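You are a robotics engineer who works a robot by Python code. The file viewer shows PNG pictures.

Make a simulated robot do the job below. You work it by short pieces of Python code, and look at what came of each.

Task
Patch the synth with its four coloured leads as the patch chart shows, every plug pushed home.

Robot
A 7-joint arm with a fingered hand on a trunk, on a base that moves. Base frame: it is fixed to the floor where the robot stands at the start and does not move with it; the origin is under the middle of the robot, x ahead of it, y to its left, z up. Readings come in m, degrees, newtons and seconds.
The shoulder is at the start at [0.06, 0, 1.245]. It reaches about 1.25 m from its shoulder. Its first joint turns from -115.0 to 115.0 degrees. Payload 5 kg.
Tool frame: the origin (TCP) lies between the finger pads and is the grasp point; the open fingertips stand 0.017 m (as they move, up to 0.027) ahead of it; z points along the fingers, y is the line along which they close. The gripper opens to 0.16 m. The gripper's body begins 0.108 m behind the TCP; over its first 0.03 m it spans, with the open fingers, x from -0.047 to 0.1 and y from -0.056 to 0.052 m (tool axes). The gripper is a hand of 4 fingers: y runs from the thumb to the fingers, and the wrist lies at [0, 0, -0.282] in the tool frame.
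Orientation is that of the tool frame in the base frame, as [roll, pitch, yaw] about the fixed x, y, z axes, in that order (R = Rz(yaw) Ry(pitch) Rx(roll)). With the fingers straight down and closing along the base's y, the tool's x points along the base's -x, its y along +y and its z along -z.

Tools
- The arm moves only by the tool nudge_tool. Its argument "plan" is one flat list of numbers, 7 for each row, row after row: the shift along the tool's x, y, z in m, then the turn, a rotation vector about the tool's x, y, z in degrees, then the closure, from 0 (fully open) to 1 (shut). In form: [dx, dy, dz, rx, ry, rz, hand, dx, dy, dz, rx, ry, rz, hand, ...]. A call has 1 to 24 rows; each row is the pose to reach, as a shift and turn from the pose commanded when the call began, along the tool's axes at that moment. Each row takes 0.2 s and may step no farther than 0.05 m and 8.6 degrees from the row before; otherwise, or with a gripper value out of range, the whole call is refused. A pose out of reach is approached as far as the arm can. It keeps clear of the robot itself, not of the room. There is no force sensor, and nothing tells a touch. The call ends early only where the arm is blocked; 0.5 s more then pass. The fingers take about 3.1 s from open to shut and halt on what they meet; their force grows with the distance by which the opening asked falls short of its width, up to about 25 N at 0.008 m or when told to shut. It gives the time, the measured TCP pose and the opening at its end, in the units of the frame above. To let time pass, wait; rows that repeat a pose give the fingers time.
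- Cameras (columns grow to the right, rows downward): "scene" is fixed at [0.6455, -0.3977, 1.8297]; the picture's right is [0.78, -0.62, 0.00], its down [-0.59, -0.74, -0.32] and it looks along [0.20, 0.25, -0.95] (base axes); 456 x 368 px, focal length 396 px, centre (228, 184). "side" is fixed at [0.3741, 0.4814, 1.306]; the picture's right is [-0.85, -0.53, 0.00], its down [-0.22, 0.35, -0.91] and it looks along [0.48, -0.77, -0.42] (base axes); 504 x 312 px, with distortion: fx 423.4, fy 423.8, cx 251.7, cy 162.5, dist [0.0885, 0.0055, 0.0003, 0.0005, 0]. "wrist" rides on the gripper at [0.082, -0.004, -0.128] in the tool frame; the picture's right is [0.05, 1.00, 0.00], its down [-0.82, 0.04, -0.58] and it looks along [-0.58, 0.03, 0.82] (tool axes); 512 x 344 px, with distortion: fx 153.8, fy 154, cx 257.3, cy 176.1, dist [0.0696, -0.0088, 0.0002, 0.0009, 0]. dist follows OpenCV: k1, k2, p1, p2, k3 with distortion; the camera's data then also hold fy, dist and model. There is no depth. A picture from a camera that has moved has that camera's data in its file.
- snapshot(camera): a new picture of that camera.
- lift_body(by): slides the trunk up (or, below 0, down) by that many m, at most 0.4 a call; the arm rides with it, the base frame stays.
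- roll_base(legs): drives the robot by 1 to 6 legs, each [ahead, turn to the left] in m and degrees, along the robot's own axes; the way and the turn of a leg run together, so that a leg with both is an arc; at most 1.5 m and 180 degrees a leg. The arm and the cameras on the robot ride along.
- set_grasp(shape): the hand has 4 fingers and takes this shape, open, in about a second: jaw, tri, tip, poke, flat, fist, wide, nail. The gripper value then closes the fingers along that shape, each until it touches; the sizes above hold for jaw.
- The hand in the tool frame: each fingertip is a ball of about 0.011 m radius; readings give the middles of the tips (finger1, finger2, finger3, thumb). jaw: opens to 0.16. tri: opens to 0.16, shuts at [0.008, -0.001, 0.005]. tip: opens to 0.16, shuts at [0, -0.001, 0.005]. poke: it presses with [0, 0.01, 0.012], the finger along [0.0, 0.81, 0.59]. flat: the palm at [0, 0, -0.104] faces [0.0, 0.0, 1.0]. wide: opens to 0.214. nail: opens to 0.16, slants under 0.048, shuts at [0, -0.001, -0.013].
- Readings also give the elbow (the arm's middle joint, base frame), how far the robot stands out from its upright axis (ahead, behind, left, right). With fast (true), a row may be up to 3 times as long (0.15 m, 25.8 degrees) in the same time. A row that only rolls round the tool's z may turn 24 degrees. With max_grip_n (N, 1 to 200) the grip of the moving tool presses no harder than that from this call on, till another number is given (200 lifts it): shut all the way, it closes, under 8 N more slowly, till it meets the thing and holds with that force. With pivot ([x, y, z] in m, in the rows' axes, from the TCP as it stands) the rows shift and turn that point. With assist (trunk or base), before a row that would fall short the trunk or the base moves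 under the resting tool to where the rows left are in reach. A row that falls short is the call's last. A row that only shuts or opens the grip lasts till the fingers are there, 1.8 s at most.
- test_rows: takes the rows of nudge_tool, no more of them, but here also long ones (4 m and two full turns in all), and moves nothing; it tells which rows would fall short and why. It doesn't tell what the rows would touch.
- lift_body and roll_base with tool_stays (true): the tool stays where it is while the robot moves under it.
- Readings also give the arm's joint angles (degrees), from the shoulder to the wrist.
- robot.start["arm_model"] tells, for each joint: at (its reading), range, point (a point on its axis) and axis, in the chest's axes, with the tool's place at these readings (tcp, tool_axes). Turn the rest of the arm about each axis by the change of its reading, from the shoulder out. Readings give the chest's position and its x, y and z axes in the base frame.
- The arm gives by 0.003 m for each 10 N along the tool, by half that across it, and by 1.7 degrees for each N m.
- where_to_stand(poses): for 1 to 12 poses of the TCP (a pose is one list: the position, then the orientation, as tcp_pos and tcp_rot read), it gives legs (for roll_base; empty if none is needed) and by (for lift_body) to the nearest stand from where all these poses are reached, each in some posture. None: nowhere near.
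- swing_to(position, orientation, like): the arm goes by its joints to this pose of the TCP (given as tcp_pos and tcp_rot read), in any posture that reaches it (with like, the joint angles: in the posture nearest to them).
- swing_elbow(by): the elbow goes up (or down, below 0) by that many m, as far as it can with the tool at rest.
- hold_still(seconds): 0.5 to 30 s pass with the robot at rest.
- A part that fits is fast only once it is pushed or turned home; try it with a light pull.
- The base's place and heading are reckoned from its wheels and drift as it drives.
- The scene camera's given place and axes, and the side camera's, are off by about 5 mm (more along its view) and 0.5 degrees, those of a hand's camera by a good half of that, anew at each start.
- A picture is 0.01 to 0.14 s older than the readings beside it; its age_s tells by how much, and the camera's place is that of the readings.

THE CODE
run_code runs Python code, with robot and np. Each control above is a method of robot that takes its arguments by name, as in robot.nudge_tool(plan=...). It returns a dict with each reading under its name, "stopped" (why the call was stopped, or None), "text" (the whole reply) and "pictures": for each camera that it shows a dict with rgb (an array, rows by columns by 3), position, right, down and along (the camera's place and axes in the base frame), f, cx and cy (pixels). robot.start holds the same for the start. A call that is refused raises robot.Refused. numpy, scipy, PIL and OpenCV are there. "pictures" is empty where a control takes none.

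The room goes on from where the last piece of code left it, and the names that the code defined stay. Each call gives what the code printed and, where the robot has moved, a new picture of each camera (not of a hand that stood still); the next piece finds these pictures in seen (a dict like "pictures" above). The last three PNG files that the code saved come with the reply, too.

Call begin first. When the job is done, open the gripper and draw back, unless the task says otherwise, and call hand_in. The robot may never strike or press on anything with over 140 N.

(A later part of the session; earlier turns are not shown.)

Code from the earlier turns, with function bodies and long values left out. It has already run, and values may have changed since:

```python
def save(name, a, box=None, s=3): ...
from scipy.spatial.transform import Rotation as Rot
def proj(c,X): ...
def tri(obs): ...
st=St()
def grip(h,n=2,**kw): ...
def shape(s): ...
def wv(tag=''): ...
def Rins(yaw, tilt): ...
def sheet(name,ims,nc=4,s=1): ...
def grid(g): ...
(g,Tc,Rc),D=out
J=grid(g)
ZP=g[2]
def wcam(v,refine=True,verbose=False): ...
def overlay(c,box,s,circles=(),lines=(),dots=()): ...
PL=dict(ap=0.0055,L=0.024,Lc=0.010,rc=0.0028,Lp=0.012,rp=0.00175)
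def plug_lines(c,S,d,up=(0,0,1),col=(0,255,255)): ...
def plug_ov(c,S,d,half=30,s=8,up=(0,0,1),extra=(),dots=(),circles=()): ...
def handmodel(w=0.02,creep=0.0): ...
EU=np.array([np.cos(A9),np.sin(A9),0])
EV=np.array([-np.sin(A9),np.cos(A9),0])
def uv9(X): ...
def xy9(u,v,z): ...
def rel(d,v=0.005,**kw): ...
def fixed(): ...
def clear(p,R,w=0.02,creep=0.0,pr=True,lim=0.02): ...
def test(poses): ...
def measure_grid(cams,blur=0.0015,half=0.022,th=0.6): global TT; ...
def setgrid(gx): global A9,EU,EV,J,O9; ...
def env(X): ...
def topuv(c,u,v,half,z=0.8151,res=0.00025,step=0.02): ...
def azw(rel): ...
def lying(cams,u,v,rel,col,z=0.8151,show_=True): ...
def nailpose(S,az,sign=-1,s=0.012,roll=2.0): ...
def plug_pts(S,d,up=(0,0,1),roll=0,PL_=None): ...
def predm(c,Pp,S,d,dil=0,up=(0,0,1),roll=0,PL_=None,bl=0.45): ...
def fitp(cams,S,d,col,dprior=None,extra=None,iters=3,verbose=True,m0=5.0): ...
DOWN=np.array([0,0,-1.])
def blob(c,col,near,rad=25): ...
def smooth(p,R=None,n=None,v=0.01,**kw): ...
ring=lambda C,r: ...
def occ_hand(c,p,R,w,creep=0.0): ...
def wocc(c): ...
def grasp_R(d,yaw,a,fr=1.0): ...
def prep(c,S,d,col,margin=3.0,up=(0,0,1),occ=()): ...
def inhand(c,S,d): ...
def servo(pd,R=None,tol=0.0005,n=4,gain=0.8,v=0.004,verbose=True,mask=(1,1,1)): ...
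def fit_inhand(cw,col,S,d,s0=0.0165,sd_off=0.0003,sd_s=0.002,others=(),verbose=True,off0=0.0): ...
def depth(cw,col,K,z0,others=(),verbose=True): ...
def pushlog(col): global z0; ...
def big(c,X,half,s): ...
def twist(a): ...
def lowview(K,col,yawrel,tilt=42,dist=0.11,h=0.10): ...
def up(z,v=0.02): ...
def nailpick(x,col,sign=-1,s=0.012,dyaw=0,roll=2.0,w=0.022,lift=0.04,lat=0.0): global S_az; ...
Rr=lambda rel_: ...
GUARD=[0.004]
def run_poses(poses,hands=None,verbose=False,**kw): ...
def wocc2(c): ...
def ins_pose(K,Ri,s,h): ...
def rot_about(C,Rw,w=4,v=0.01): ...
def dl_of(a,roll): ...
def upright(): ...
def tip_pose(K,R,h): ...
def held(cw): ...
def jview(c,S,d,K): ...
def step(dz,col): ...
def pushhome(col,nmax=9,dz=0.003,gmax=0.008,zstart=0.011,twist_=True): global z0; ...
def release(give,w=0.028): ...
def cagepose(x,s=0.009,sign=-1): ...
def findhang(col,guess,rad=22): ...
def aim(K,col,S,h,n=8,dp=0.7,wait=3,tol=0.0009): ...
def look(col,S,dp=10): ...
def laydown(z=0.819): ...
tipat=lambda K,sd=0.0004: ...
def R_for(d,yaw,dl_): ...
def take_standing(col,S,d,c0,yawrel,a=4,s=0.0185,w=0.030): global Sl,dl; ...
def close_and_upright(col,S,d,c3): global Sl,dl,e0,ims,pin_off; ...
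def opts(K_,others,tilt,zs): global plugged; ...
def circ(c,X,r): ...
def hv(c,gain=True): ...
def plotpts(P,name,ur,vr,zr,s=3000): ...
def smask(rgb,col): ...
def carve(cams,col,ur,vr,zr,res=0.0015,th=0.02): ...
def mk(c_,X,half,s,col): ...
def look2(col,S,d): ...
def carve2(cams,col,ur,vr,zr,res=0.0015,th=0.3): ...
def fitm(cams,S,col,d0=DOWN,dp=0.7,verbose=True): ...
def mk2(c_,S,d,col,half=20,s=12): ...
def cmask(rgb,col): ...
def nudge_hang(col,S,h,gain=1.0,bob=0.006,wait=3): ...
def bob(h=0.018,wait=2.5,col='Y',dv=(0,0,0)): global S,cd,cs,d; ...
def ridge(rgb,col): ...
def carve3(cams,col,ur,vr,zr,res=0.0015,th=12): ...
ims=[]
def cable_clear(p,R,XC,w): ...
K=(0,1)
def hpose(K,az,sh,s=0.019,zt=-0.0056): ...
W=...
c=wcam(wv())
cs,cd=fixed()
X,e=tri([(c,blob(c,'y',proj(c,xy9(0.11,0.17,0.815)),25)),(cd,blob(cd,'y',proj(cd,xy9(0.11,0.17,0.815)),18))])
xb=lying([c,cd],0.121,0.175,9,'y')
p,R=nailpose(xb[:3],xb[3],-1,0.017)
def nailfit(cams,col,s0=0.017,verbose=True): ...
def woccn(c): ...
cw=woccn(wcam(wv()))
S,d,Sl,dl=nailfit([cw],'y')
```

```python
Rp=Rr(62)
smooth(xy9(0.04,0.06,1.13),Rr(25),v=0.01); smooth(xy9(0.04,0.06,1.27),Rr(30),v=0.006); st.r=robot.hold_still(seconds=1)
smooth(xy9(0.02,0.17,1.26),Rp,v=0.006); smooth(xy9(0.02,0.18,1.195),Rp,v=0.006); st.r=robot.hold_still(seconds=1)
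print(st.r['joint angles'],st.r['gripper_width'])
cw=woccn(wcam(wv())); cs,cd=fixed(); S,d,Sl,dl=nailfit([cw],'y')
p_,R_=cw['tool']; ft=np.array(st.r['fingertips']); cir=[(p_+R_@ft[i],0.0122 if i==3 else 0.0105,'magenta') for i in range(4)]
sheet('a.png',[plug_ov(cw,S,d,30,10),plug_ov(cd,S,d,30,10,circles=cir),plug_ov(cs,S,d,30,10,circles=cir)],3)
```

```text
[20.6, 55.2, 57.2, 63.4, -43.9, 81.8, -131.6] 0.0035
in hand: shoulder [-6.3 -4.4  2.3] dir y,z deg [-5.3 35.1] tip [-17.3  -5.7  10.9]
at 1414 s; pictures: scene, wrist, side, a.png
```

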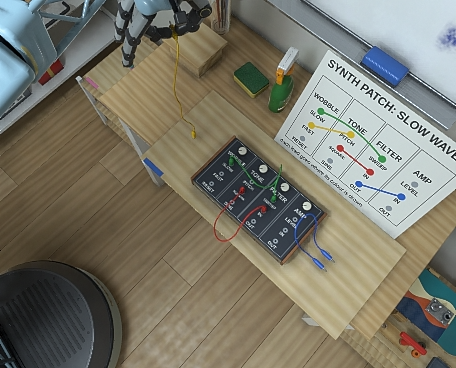

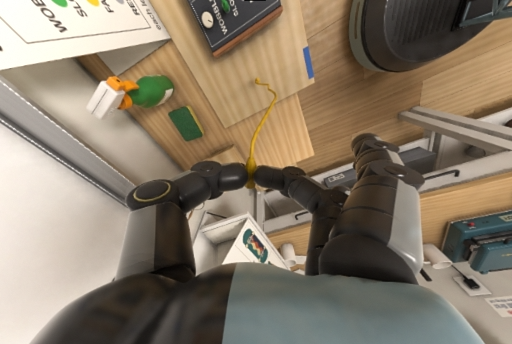

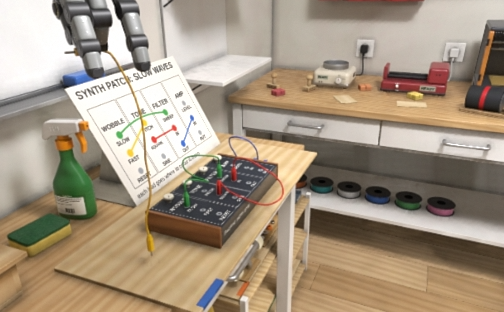

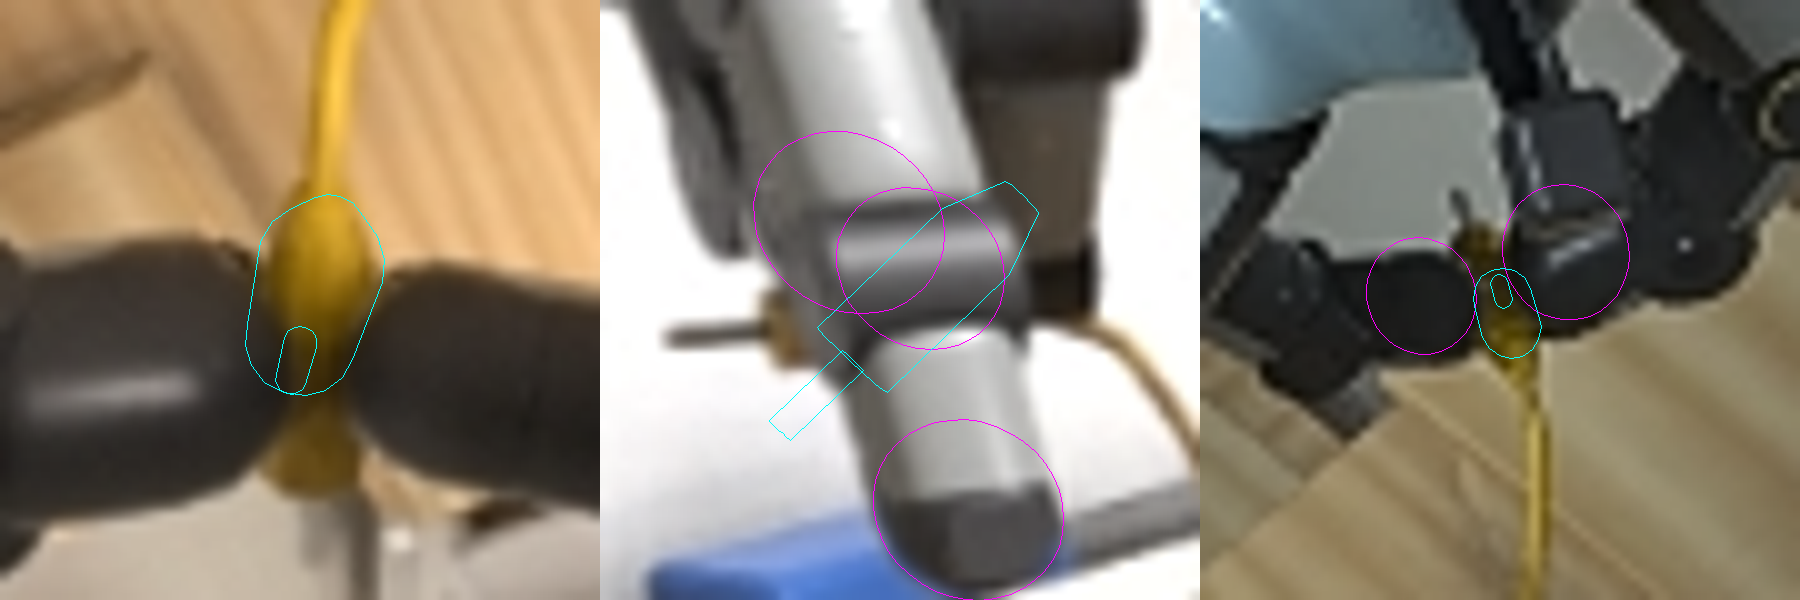

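```python
smooth(xy9(0.02,0.18,1.20),Rr(82),n=10); st.r=robot.hold_still(seconds=1)
cw=woccn(wcam(wv())); cs,cd=fixed()
p_,R_=cw['tool']; ft=np.array(st.r['fingertips']); cir=[(p_+R_@ft[i],0.0122 if i==3 else 0.0105,'magenta') for i in range(4)]
Sl=np.array([-0.0175,-0.0028,-0.0035]); dl=np.array([-1.,0,0]); S,d=held(cw)
sheet('a.png',[plug_ov(cw,S,d,30,12),plug_ov(cd,S,d,30,12,circles=cir)],2)
print([ (int(proj(cc,S-0.011*d)[0]-30),int(proj(cc,S-0.011*d)[1]-30)) for cc in (cw,cd)])
```

```text
[(219, 146), (52, 17)]
at 1418 s; pictures: scene, wrist, side, a.png
```

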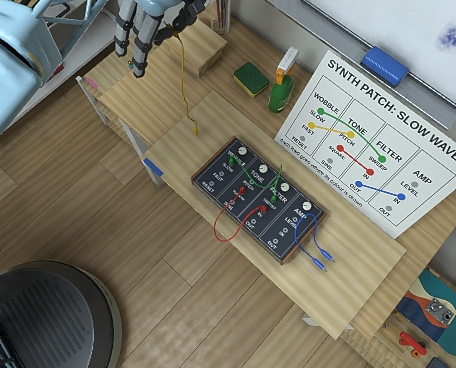

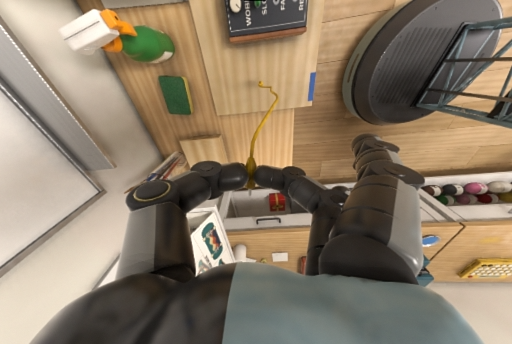

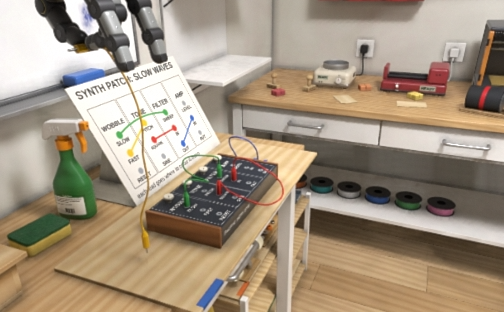

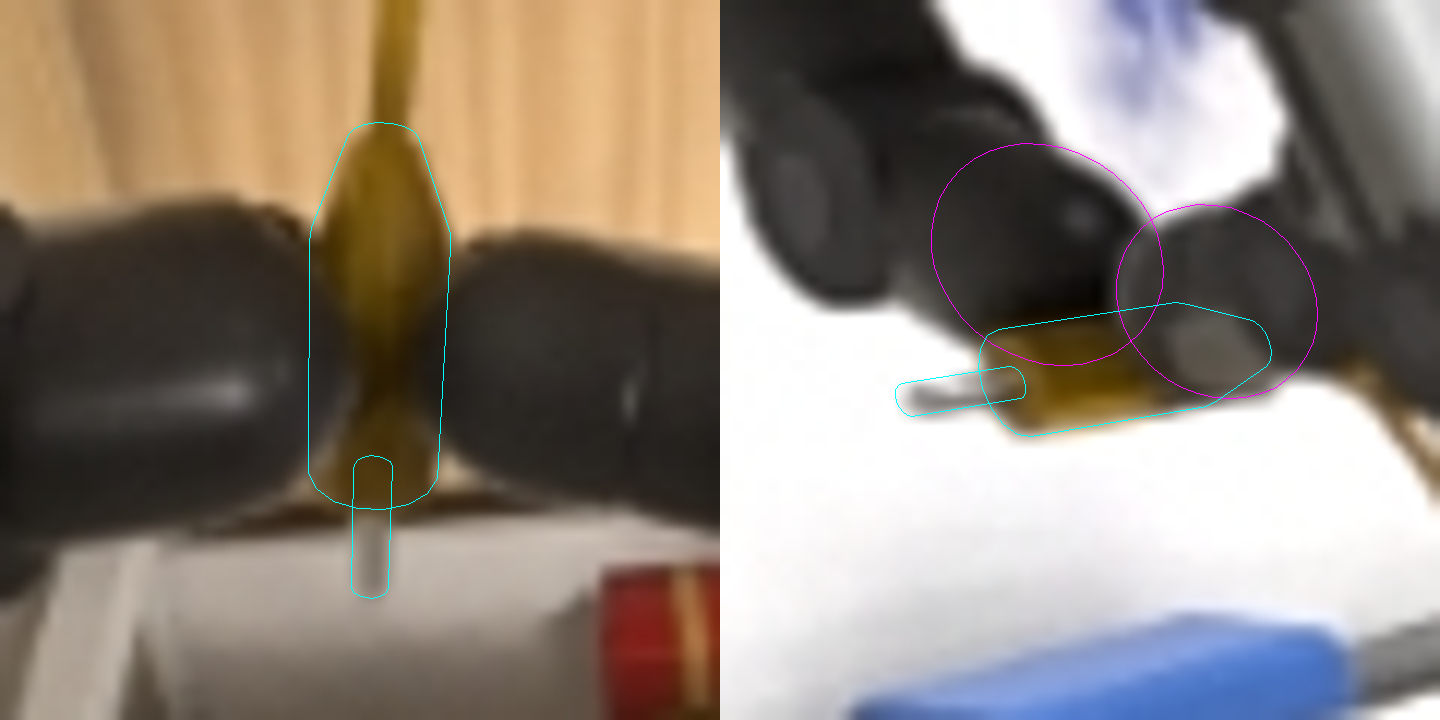

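```python
def hpose(K,az,sh):
    R=Rins(g[3]+az+180,-90); return J[K]+[0,0,sh]-R@Sl,R
for az in (-54,-57,-60,-63):
    print(az,{k:v for k,v in clear(*hpose(K,az,0.008),0.004,0.8,pr=False).items() if v[0]<25})
ph,Rh=hpose(K,-58,0.014)
W=[(xy9(0.105,0.195,1.195),Rr(70)),(xy9(0.09,0.19,1.16),Rr(65)),(xy9(0.03,0.17,1.10),Rr(60)),(xy9(-0.02,0.10,1.04),Rins(g[3]+75,-35)),(xy9(-0.04,0.03,1.0),Rins(g[3]+100,-68)),(ph+[0,0,0.08],Rh),(ph,Rh)]
t=test(W); print(t[:300])
assert t.startswith('every')
smooth(*W[0],v=0.006); smooth(*W[1],v=0.004); smooth(*W[2],v=0.006); print(st.r['joint angles'])
```

```text
-54 {'thumbtip': (6.0, 'plugs'), 'fingtip': (15.2, 'synth'), 'thumb': (8.5, 'synth'), 'fing': (12.5, 'synth'), 'idle3': (3.2, 'synth'), 'body': (3.3, 'board')}
-57 {'thumbtip': (6.0, 'plugs'), 'fingtip': (15.2, 'synth'), 'thumb': (8.4, 'synth'), 'fing': (12.5, 'synth'), 'idle3': (6.5, 'synth'), 'body': (3.3, 'board'), 'wrist': (24.8, 'board')}
-60 {'thumbtip': (6.0, 'plugs'), 'fingtip': (15.2, 'synth'), 'thumb': (7.1, 'plugs'), 'fing': (11.3, 'synth'), 'idle3': (5.6, 'synth'), 'body': (3.3, 'board'), 'wrist': (21.6, 'board')}
-63 {'thumbtip': (6.0, 'plugs'), 'fingtip': (15.2, 'synth'), 'thumb': (5.7, 'plugs'), 'fing': (10.7, 'synth'), 'idle3': (3.3, 'synth'), 'body': (3.3, 'board'), 'wrist': (20.5, 'board')}
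every row is in reach
fingertips at the last pose, as now bent (base frame): [[0.781, -0.175, 0.915], [0.839, -0.107, 0.885], [0.781, -0.175, 0.855], [0.859, -0.087, 0.885]]
[20.7, 60.3, 54.9, 66.2, -47.4, 75.1, -128.3]
at 1427 s; pictures: scene, wrist, side
```

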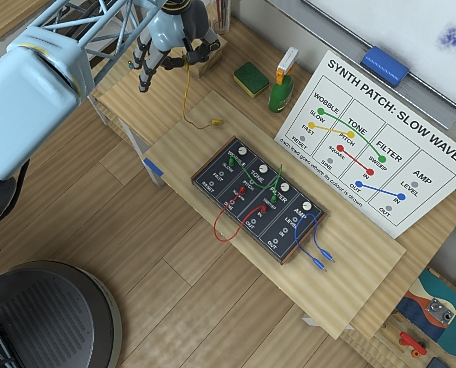

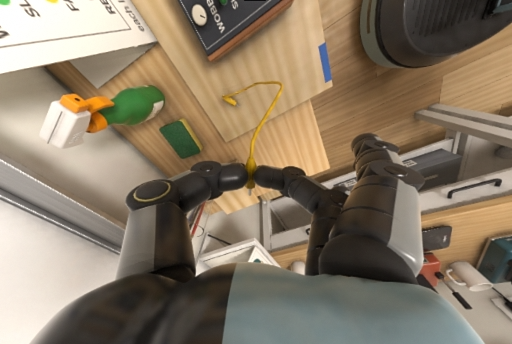

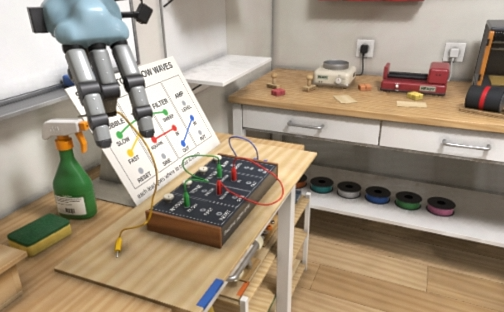

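```python
for w_ in W[3:6]:
    smooth(*w_,v=0.007); print(st.r['joint angles'],st.r['elbow'],st.r['gripper_width'])
st.r=robot.hold_still(seconds=0.7)
cw=woccn(wcam(wv())); cs,cd=fixed(); S,d=held(cw); print(cw['n'],(cw['tool'][0]-st.p)*1000)
p_,R_=cw['tool']; hm=handmodel(0.004,0.8); cir=[(p_+R_@C,r,'magenta') for k in ('body','wrist','idle3') for C,r in zip(*hm[k])]
save('a.png',overlay(cd,(60,60,330,300),4,circles=cir),None,1)
sheet('b.png',[plug_ov(cw,S,d,30,12,extra=[ring(J[K],0.006)]),plug_ov(cs,S,d,30,12)],2)
```

```text
[10.2, 60.8, 40.1, 71.2, -65.7, 86.1, -132.3] [0.5091, -0.0552, 1.4595] 0.0035
[2.5, 61.1, 24.1, 89.7, -96.2, 84.8, -124.6] [0.5159, -0.0011, 1.4512] 0.0035
[-2.2, 67.0, 9.4, 100.5, -125.4, 89.6, -105.3] [0.5351, 0.026, 1.4018] 0.0035
4 [ 0.2882 -0.5515 -0.9967]
at 1437 s; pictures: scene, wrist, side, a.png, b.png
```

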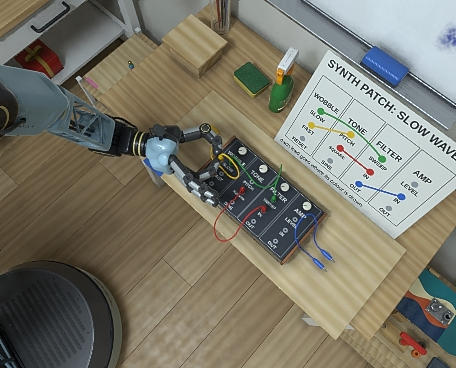

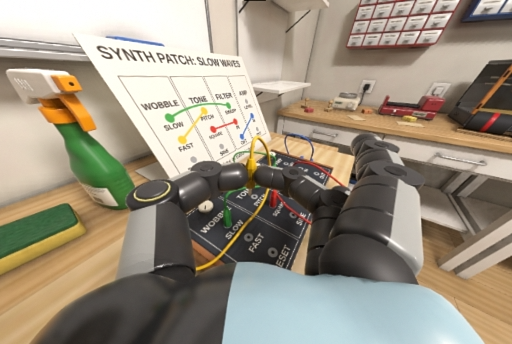

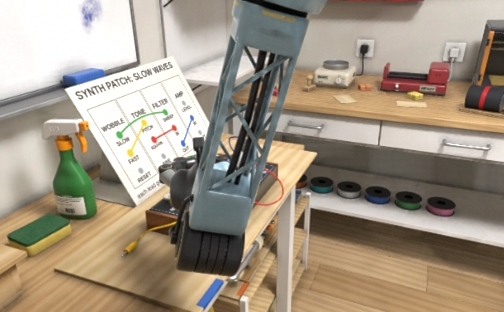

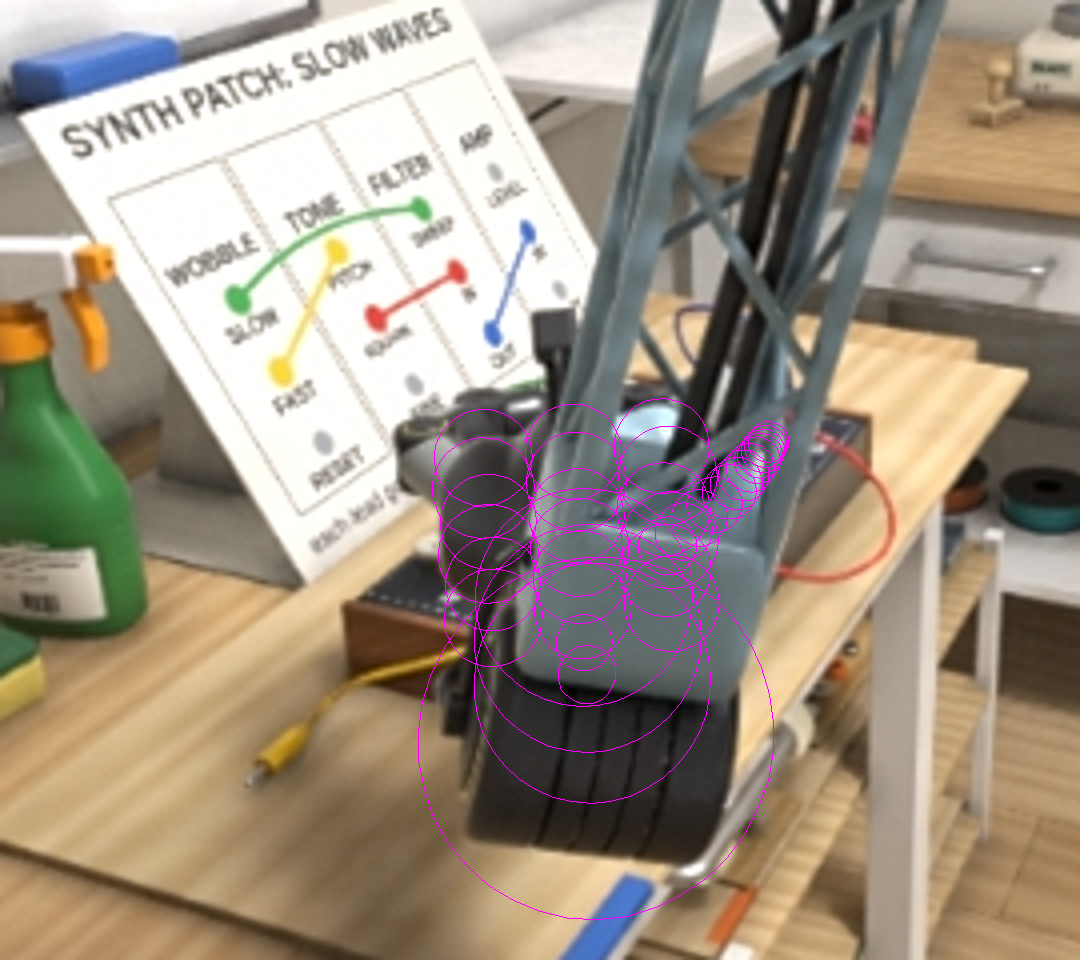

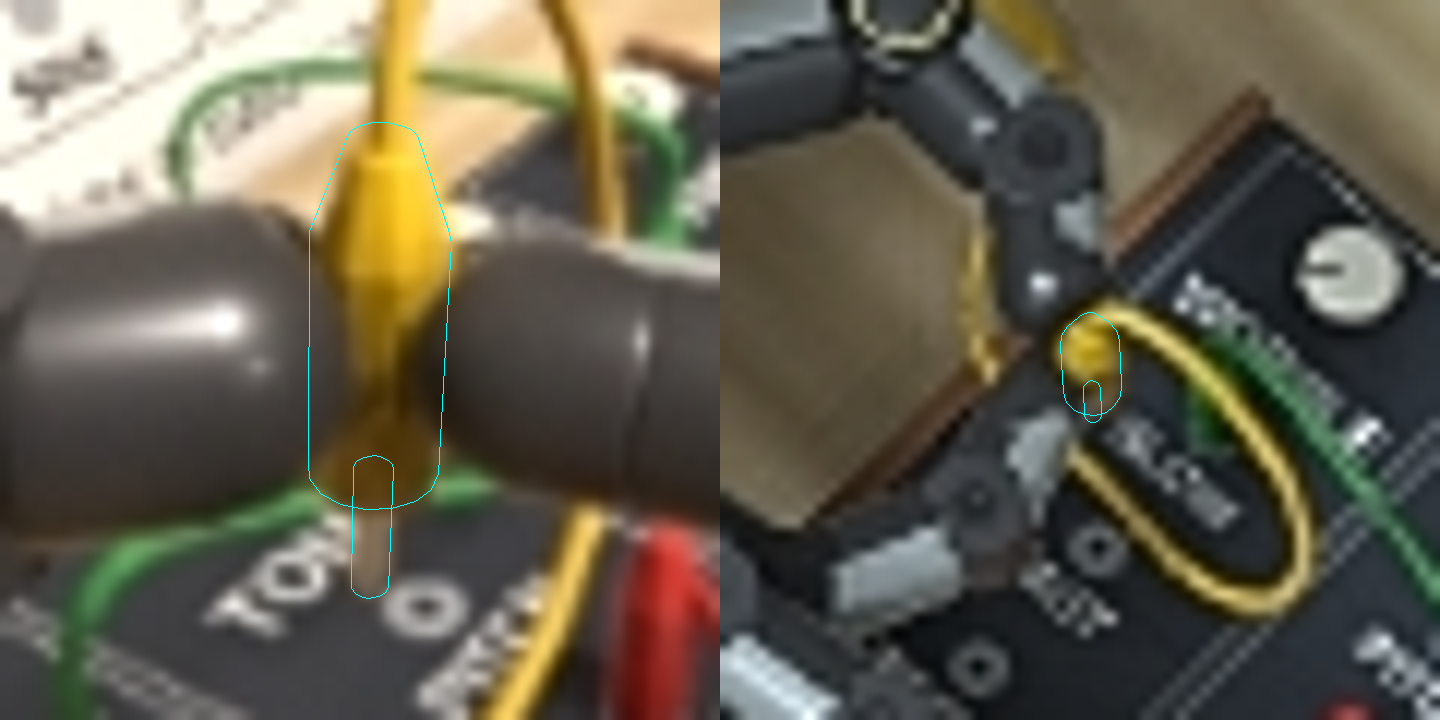

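```python
GUARD[0]=0.0
pa=ph-0.025*EU
clear(pa+[0,0,0.012],Rh,0.004,0.8)
smooth(pa+[0,0,0.08],Rh,v=0.005); smooth(pa+[0,0,0.015],Rh,v=0.005); st.r=robot.hold_still(seconds=0.7)
def hview():
    global cw,cs,cd
    cw=woccn(wcam(wv())); cs,cd=fixed(); S,d=held(cw); print('n',cw['n'],'tip-jack',((uv9(S+PL['Lp']*d)-uv9(J[K]))*1000).round(1),'lean',np.degrees([-d@EU,-d@EV]).round(1),'err',((cw['tool'][0]-st.p)*1000).round(1),st.r['gripper_width'])
    return np.concatenate([plug_ov(cw,S,d,40,8,extra=[ring(J[K],0.006)]),plug_ov(cs,S,d,40,8,extra=[ring(J[K],0.006)])],1)
save('a.png',hview(),None,1)
```

```text
{}
n 3 tip-jack [-24.4  -0.6  13.4] lean [-0.  -0.3] err [ 0.7 -0.7 -1.6] 0.0035
at 1442 s; pictures: scene, wrist, side, a.png
```

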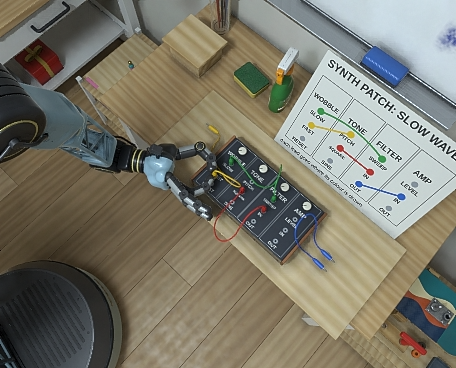

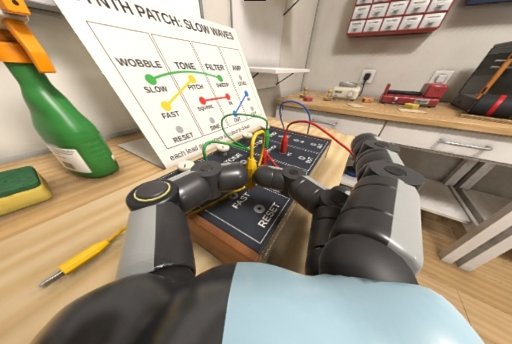

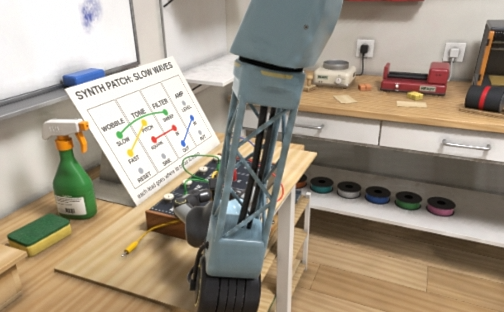

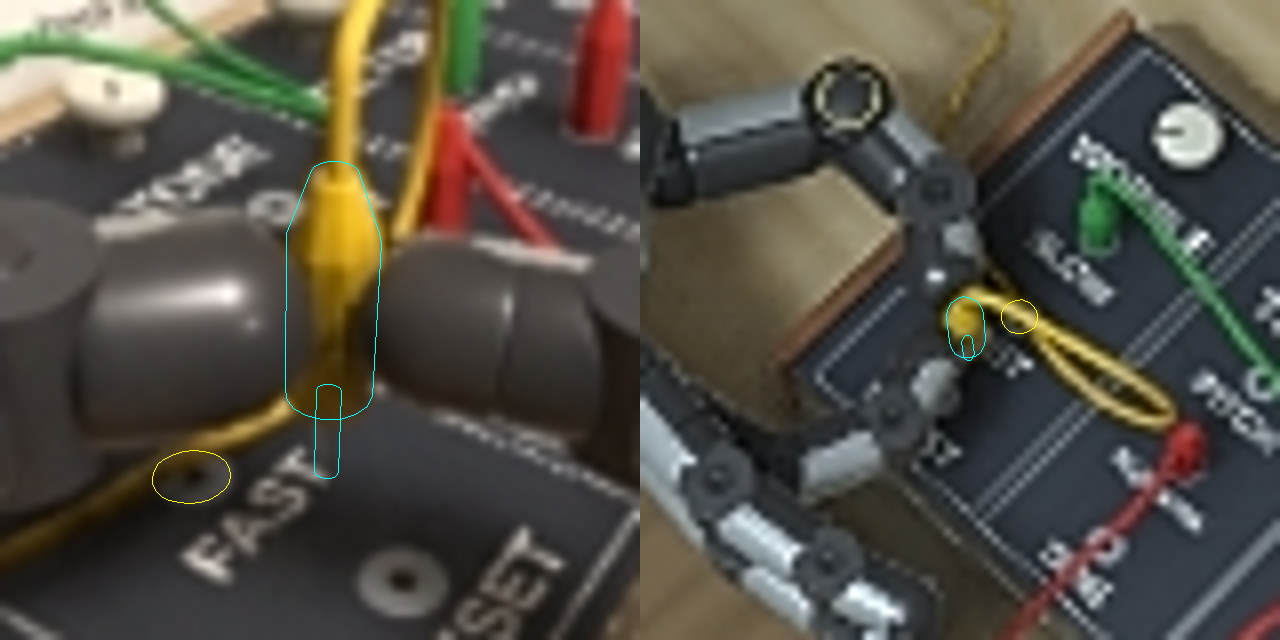

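```python
e0=cw['tool'][0]-st.p
smooth(ph+0.006*EU+[0,0,0.014]-e0,Rh,v=0.003); st.r=robot.hold_still(seconds=0.5); im1=hview()
smooth(ph+[0,0,0.004]-e0,Rh,v=0.003); st.r=robot.hold_still(seconds=0.5); im2=hview()
save('a.png',np.concatenate([im1,im2],0),None,1)
```

```text
n 2 tip-jack [ 5.3 -1.  14.3] lean [-0.  -0.2] err [ 0.1 -1.8 -1.4] 0.0035
n 2 tip-jack [-0.7  0.2  4.9] lean [-0.1 -0.3] err [-0.  -0.7 -0.7] 0.0035
at 1446 s; pictures: scene, wrist, side, a.png
```

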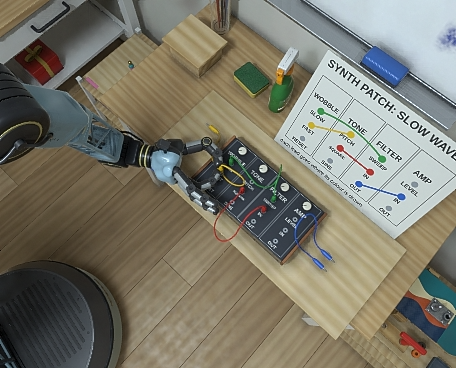

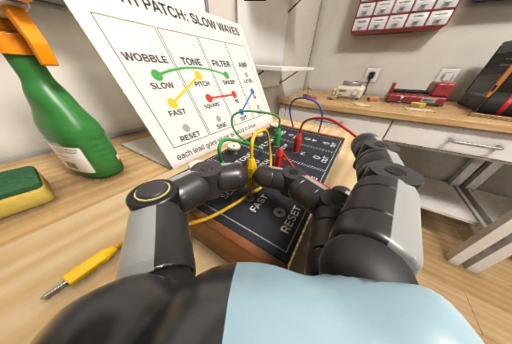

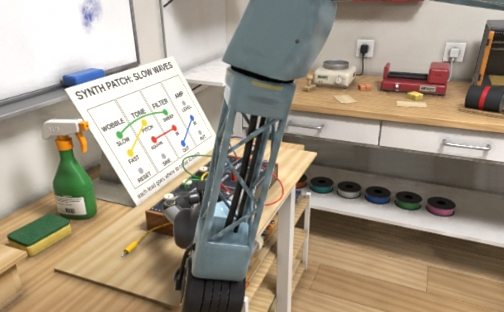

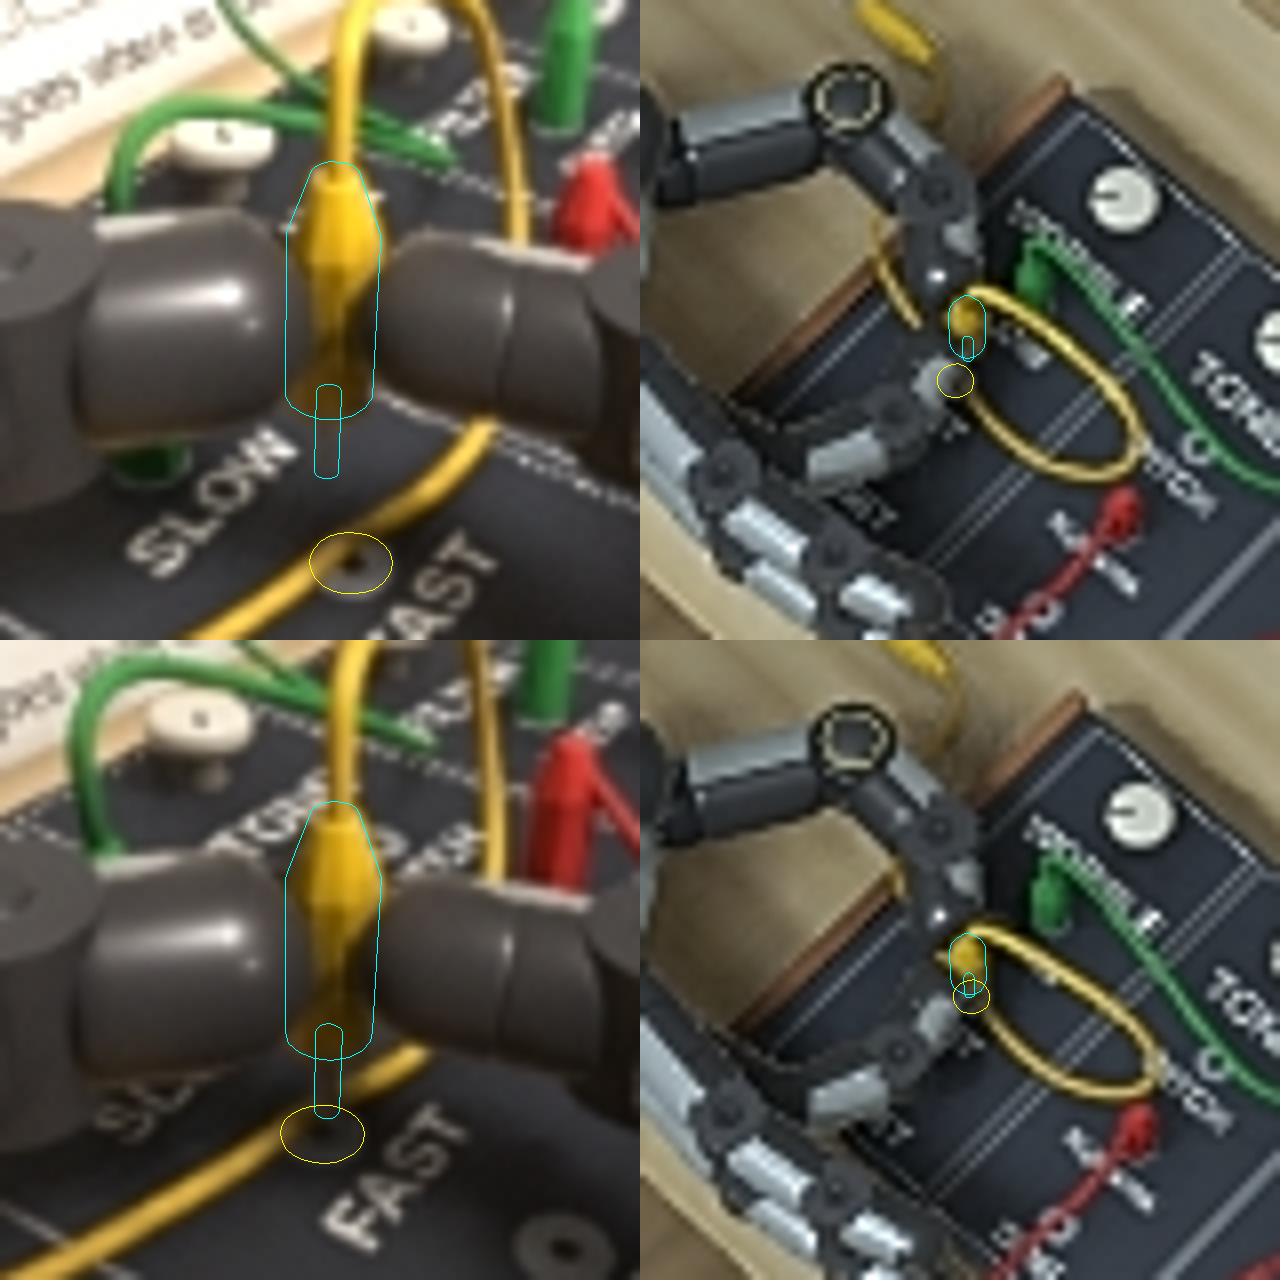

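```python
def hstep(dz,v=0.002,corr=0.7):
    global cw
    S,d=held(cw); lat=(S+PL['Lp']*d-J[K]-hoff)*[1,1,0]
    rel(-corr*lat+[0,0,-dz],v); st.r=robot.hold_still(seconds=0.5); cw=woccn(wcam(wv())); S,d=held(cw)
    print('n',cw['n'],'rigid tip',((uv9(S+PL['Lp']*d)-uv9(J[K]))*1000).round(1),'give',((cw['tool'][0]-st.p-e0)*1000).round(1),st.r['gripper_width'],st.r['fingertips'][2])
    box=(230,150,270,205); raw=overlay(cw,box,10).astype(float); k=255/np.percentile(raw[330:],97)
    ims.append(np.concatenate([overlay(cw,box,10,lines=plug_lines(cw,S,d)+[ring(J[K],0.006)]),np.clip(255*(np.clip(raw*k/255,0,1))**0.6,0,255).astype(np.uint8)],0))
hoff=np.zeros(3); ims=[]; e0=cw['tool'][0]-st.p
hstep(0.003,corr=1.0); hstep(0.002); hstep(0.002)
sheet('a.png',ims,4)
```

```text
n 1 rigid tip [ 0.4 -0.5  2.1] give [ 0.4 -0.4  0.2] 0.0035 [-0.0292, 0.1001, 0.0026]
n 2 rigid tip [-0.1  0.5 -0.7] give [ 0.1  0.2 -0.6] 0.0035 [-0.0292, 0.1001, 0.0026]
Traceback (most recent call last):
  File "code167", line 4, in hstep
    rel(-corr*lat+[0,0,-dz],v); st.r=robot.hold_still(seconds=0.5); cw=woccn(wcam(wv())); S,d=held(cw)
    ~~~^^^^^^^^^^^^^^^^^^^^^^^
  File "code17", line 2, in rel
    def rel(d,v=0.005,**kw): return move(st.p+np.array(d,float),None,v=v,**kw)
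                                    ~~~~^^^^^^^^^^^^^^^^^^^^^^^^^^^^^^^^^^^^^^
  File "code4", line 31, in move
    return run_poses(interp(st.p,st.R,p,R,v,w),**kw)
  File "code60", line 11, in run_poses
    if bad: raise RuntimeError('clearance %s at %s'%(bad,uv9(p)))
            ^^^^^^^^^^^^^^^^^^^^^^^^^^^^^^^^^^^^^^^^^^^^^^^^^^^^^
RuntimeError: clearance {'body': (9.0, 'board')} at [-0.0386 -0.0037  0.8855]
at 1449 s; pictures: scene, wrist, side
```

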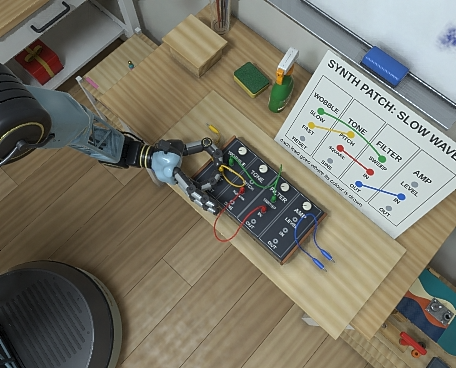

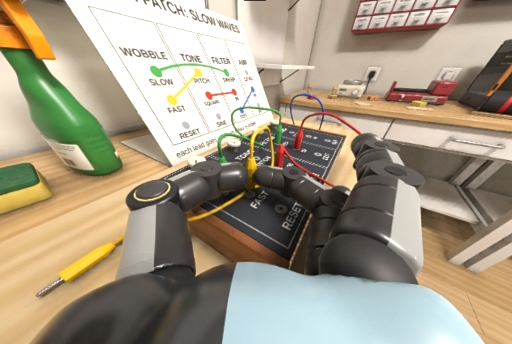

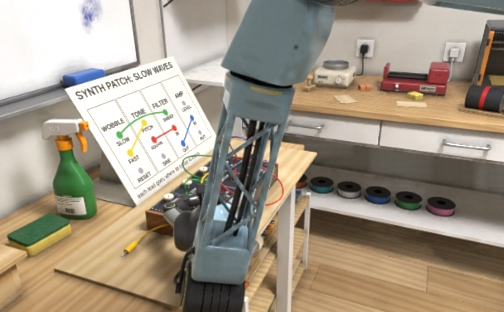

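```python
GUARD[0]=None
hstep(0.002); clear(*cw['tool'],0.004,0.8,lim=0.012)
hstep(0.002); clear(*cw['tool'],0.004,0.8,lim=0.012)
sheet('a.png',ims,4)
```

```text
n 2 rigid tip [ 0.5 -0.3 -2. ] give [ 0.8 -0.2  0.1] 0.0035 [-0.0292, 0.1001, 0.0026]
{'thumbtip': (5.4, 'plugs'), 'thumb': (7.2, 'plugs'), 'idle3': (6.6, 'synth'), 'body': (8.0, 'board')}
n 2 rigid tip [ 0.5  0.2 -3.3] give [1.1 0.2 0.8] 0.0032 [-0.0292, 0.1001, 0.0026]
{'thumbtip': (5.5, 'plugs'), 'thumb': (7.6, 'plugs'), 'idle3': (6.6, 'synth'), 'body': (6.6, 'board')}
at 1451 s; pictures: scene, wrist, side, a.png
```

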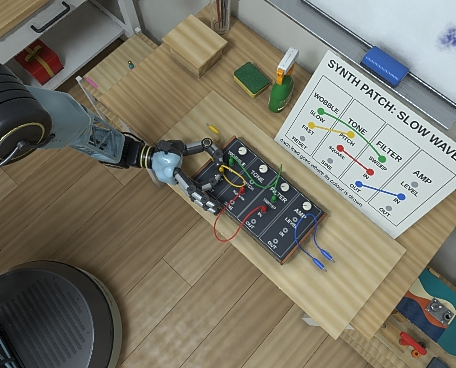

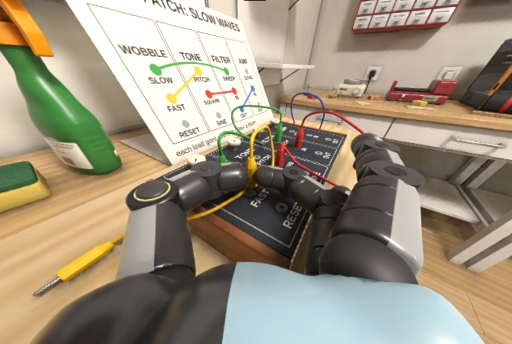

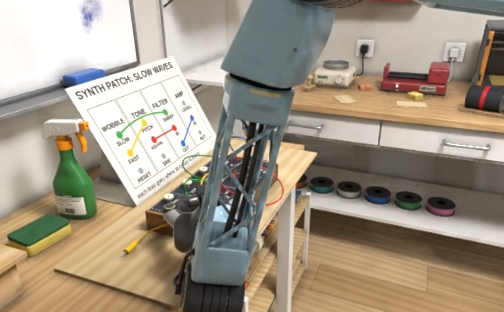

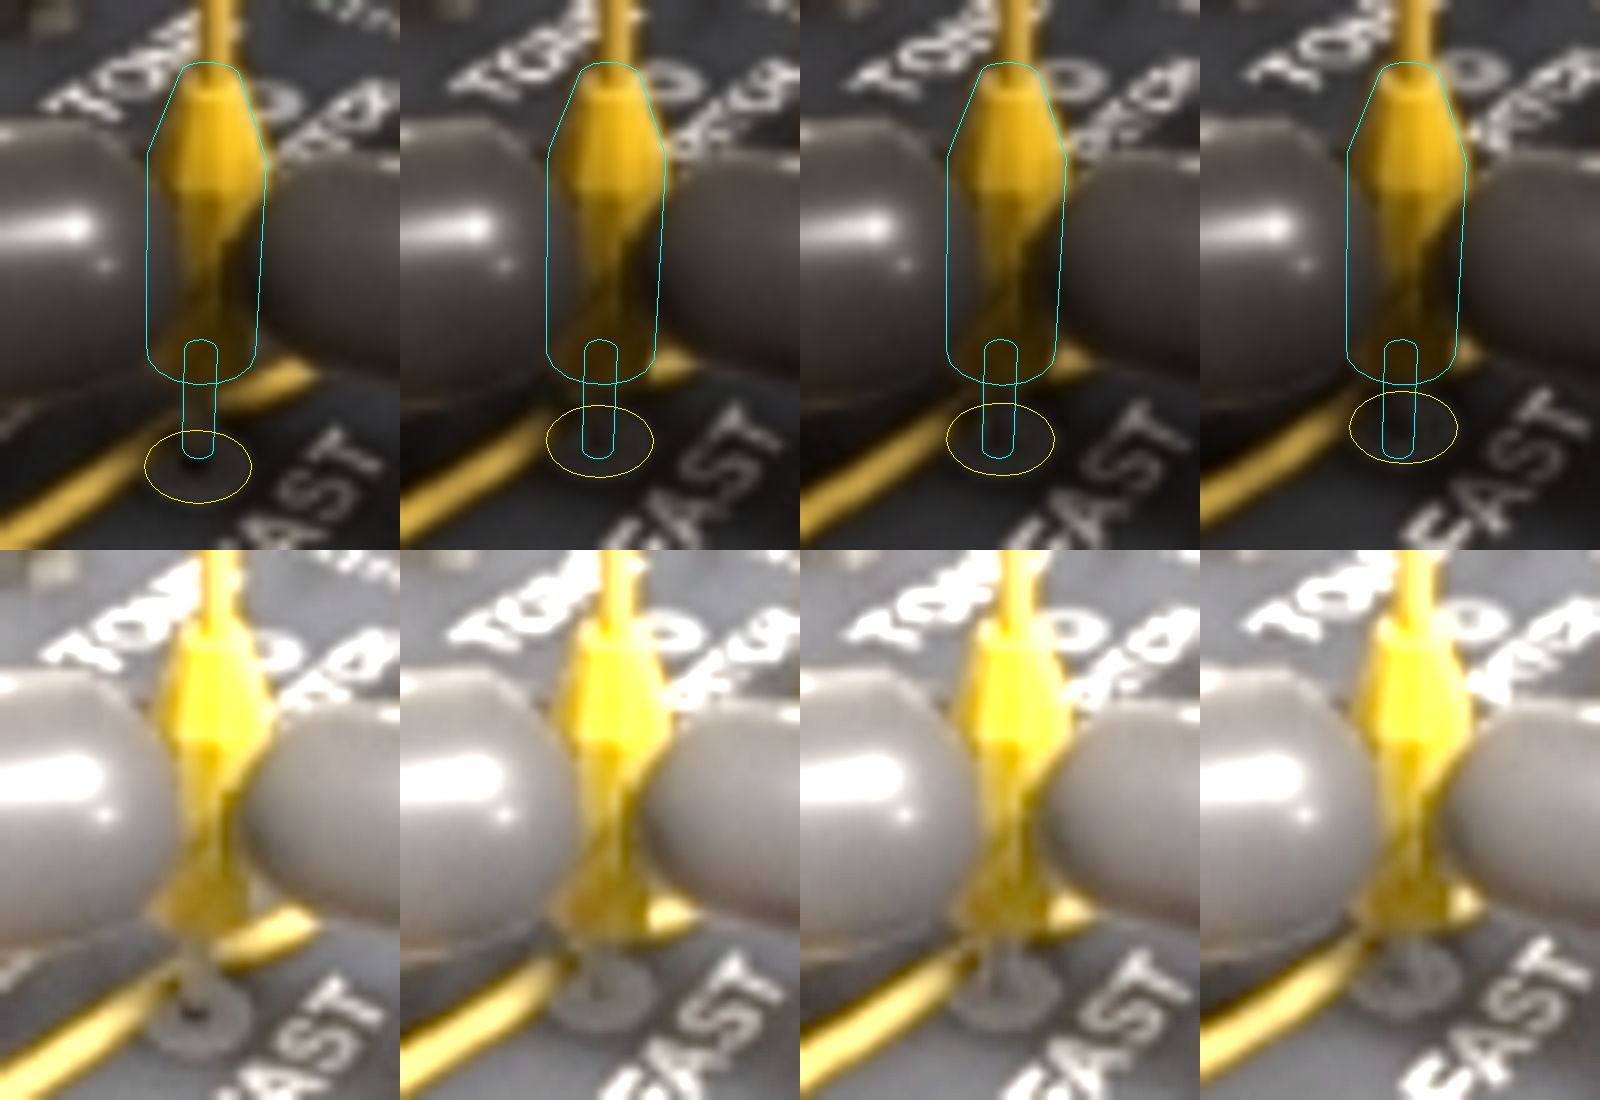

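```python
ims=[]
for i in range(4):
    hstep(0.0015,corr=0.4); S,d=held(cw); tz=(S+PL['Lp']*d)[2]-ZP; gv=(cw['tool'][0]-st.p-e0)[2]
    if tz<-0.0065 or gv>0.003: break
clear(*cw['tool'],0.004,0.8,lim=0.012)
sheet('a.png',ims,4)
```

```text
n 1 rigid tip [ 0.5  0.4 -4.9] give [1.2 0.5 0.7] 0.0032 [-0.0292, 0.1001, 0.0026]
n 1 rigid tip [-0.3  0.3 -7.6] give [ 0.5  0.4 -0.6] 0.0035 [-0.0292, 0.1001, 0.0026]
{'thumbtip': (6.4, 'plugs'), 'thumb': (7.0, 'synth'), 'fing': (10.5, 'synth'), 'idle3': (7.4, 'synth'), 'body': (2.1, 'board')}
at 1454 s; pictures: scene, wrist, side, a.png
```

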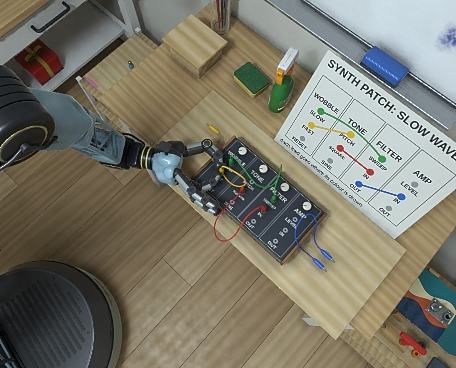

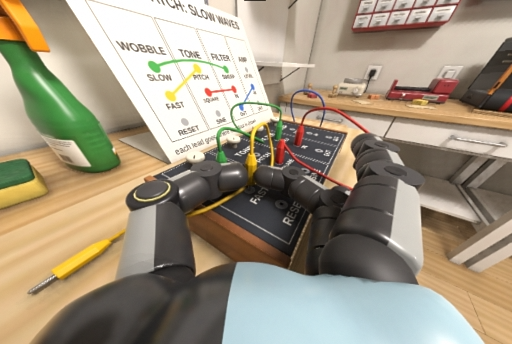

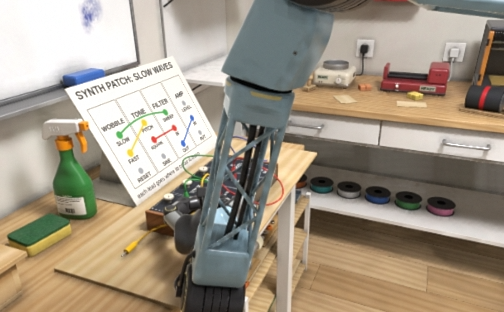

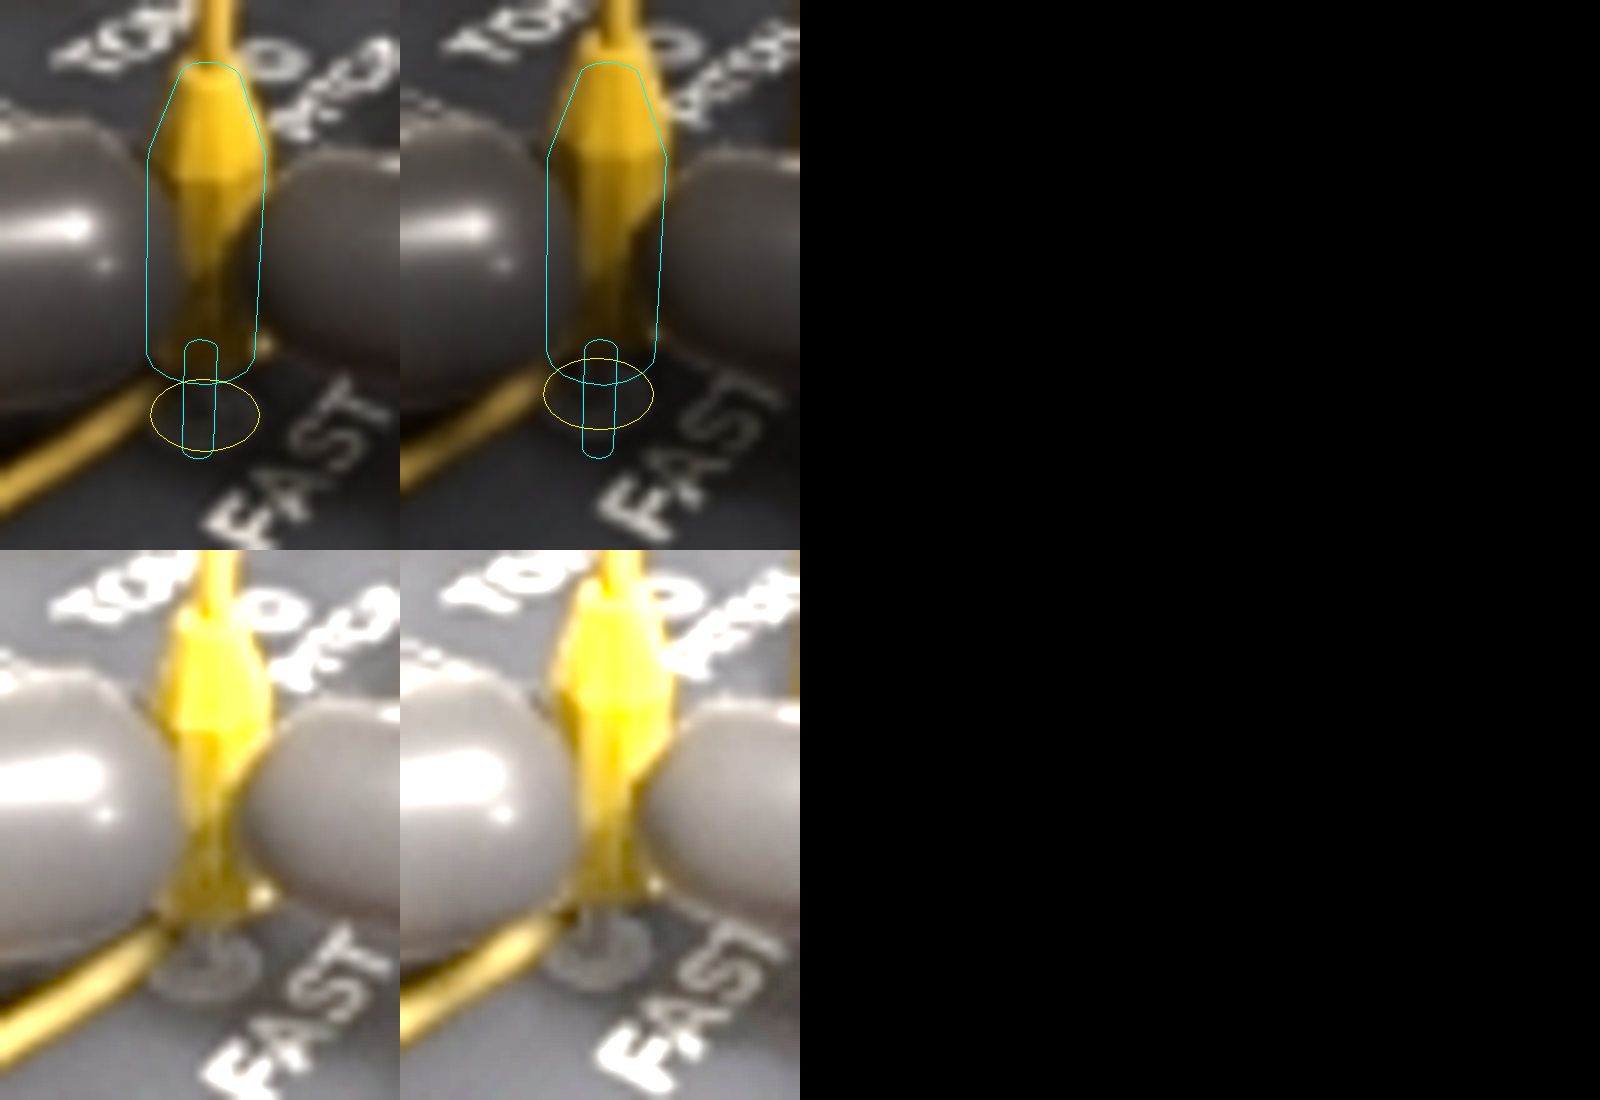

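```python
Sl=np.array([-0.013,-0.0028,-0.0035]); ims=[]
C=st.p+st.R@np.array([0,-0.0028,-0.0035])
Rw=Rot.from_rotvec(st.R[:,1]*np.radians(-1.5)).as_matrix()
print('wrist dz',((Rw@st.R@np.array([0,0,-0.15]))[2])*1000)
assert (Rw@st.R@np.array([0,0,-0.15]))[2]>0
rot_about(C,Rw,w=0.75); grip(1.0,2,max_grip_n=18); print(st.r['gripper_width'],st.r['fingertips'])
dl=st.R.T@DOWN; Sl=np.array([0,-0.0028,-0.0035])+0.013*dl
cw=woccn(wcam(wv()))
for i in range(3):
    hstep(0.001 if i else 0.0,corr=0.4); S,d=held(cw); tz=(S+PL['Lp']*d)[2]-ZP; gv=(cw['tool'][0]-st.p-e0)[2]
    if tz<-0.006 or gv>0.003: break
clear(*cw['tool'],0.004,1,lim=0.012)
sheet('a.png',ims,4)
```

```text
wrist dz 3.9265422461810062
0.0021 [[0.0302, 0.0967, 0.0034], [-0.0003, 0.0103, -0.0111], [-0.0305, 0.0959, 0.0043], [0.0007, -0.0159, -0.0145]]
n 1 rigid tip [ 0.4 -0.1 -1.8] give [1.4 0.3 0.8] 0.0021 [-0.0303, 0.0947, 0.0038]
n 1 rigid tip [ 0.3  0.2 -3. ] give [1.5 0.6 0.6] 0.0015 [-0.0303, 0.0947, 0.0038]
n 1 rigid tip [ 0.5  0.2 -3.3] give [1.8 0.8 1.3] 0.0015 [-0.0303, 0.0947, 0.0038]
{'thumbtip': (5.5, 'plugs'), 'thumb': (7.3, 'synth'), 'fing': (11.5, 'synth'), 'idle3': (0.8, 'synth'), 'body': (4.5, 'board')}
at 1458 s; pictures: scene, wrist, side, a.png
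```

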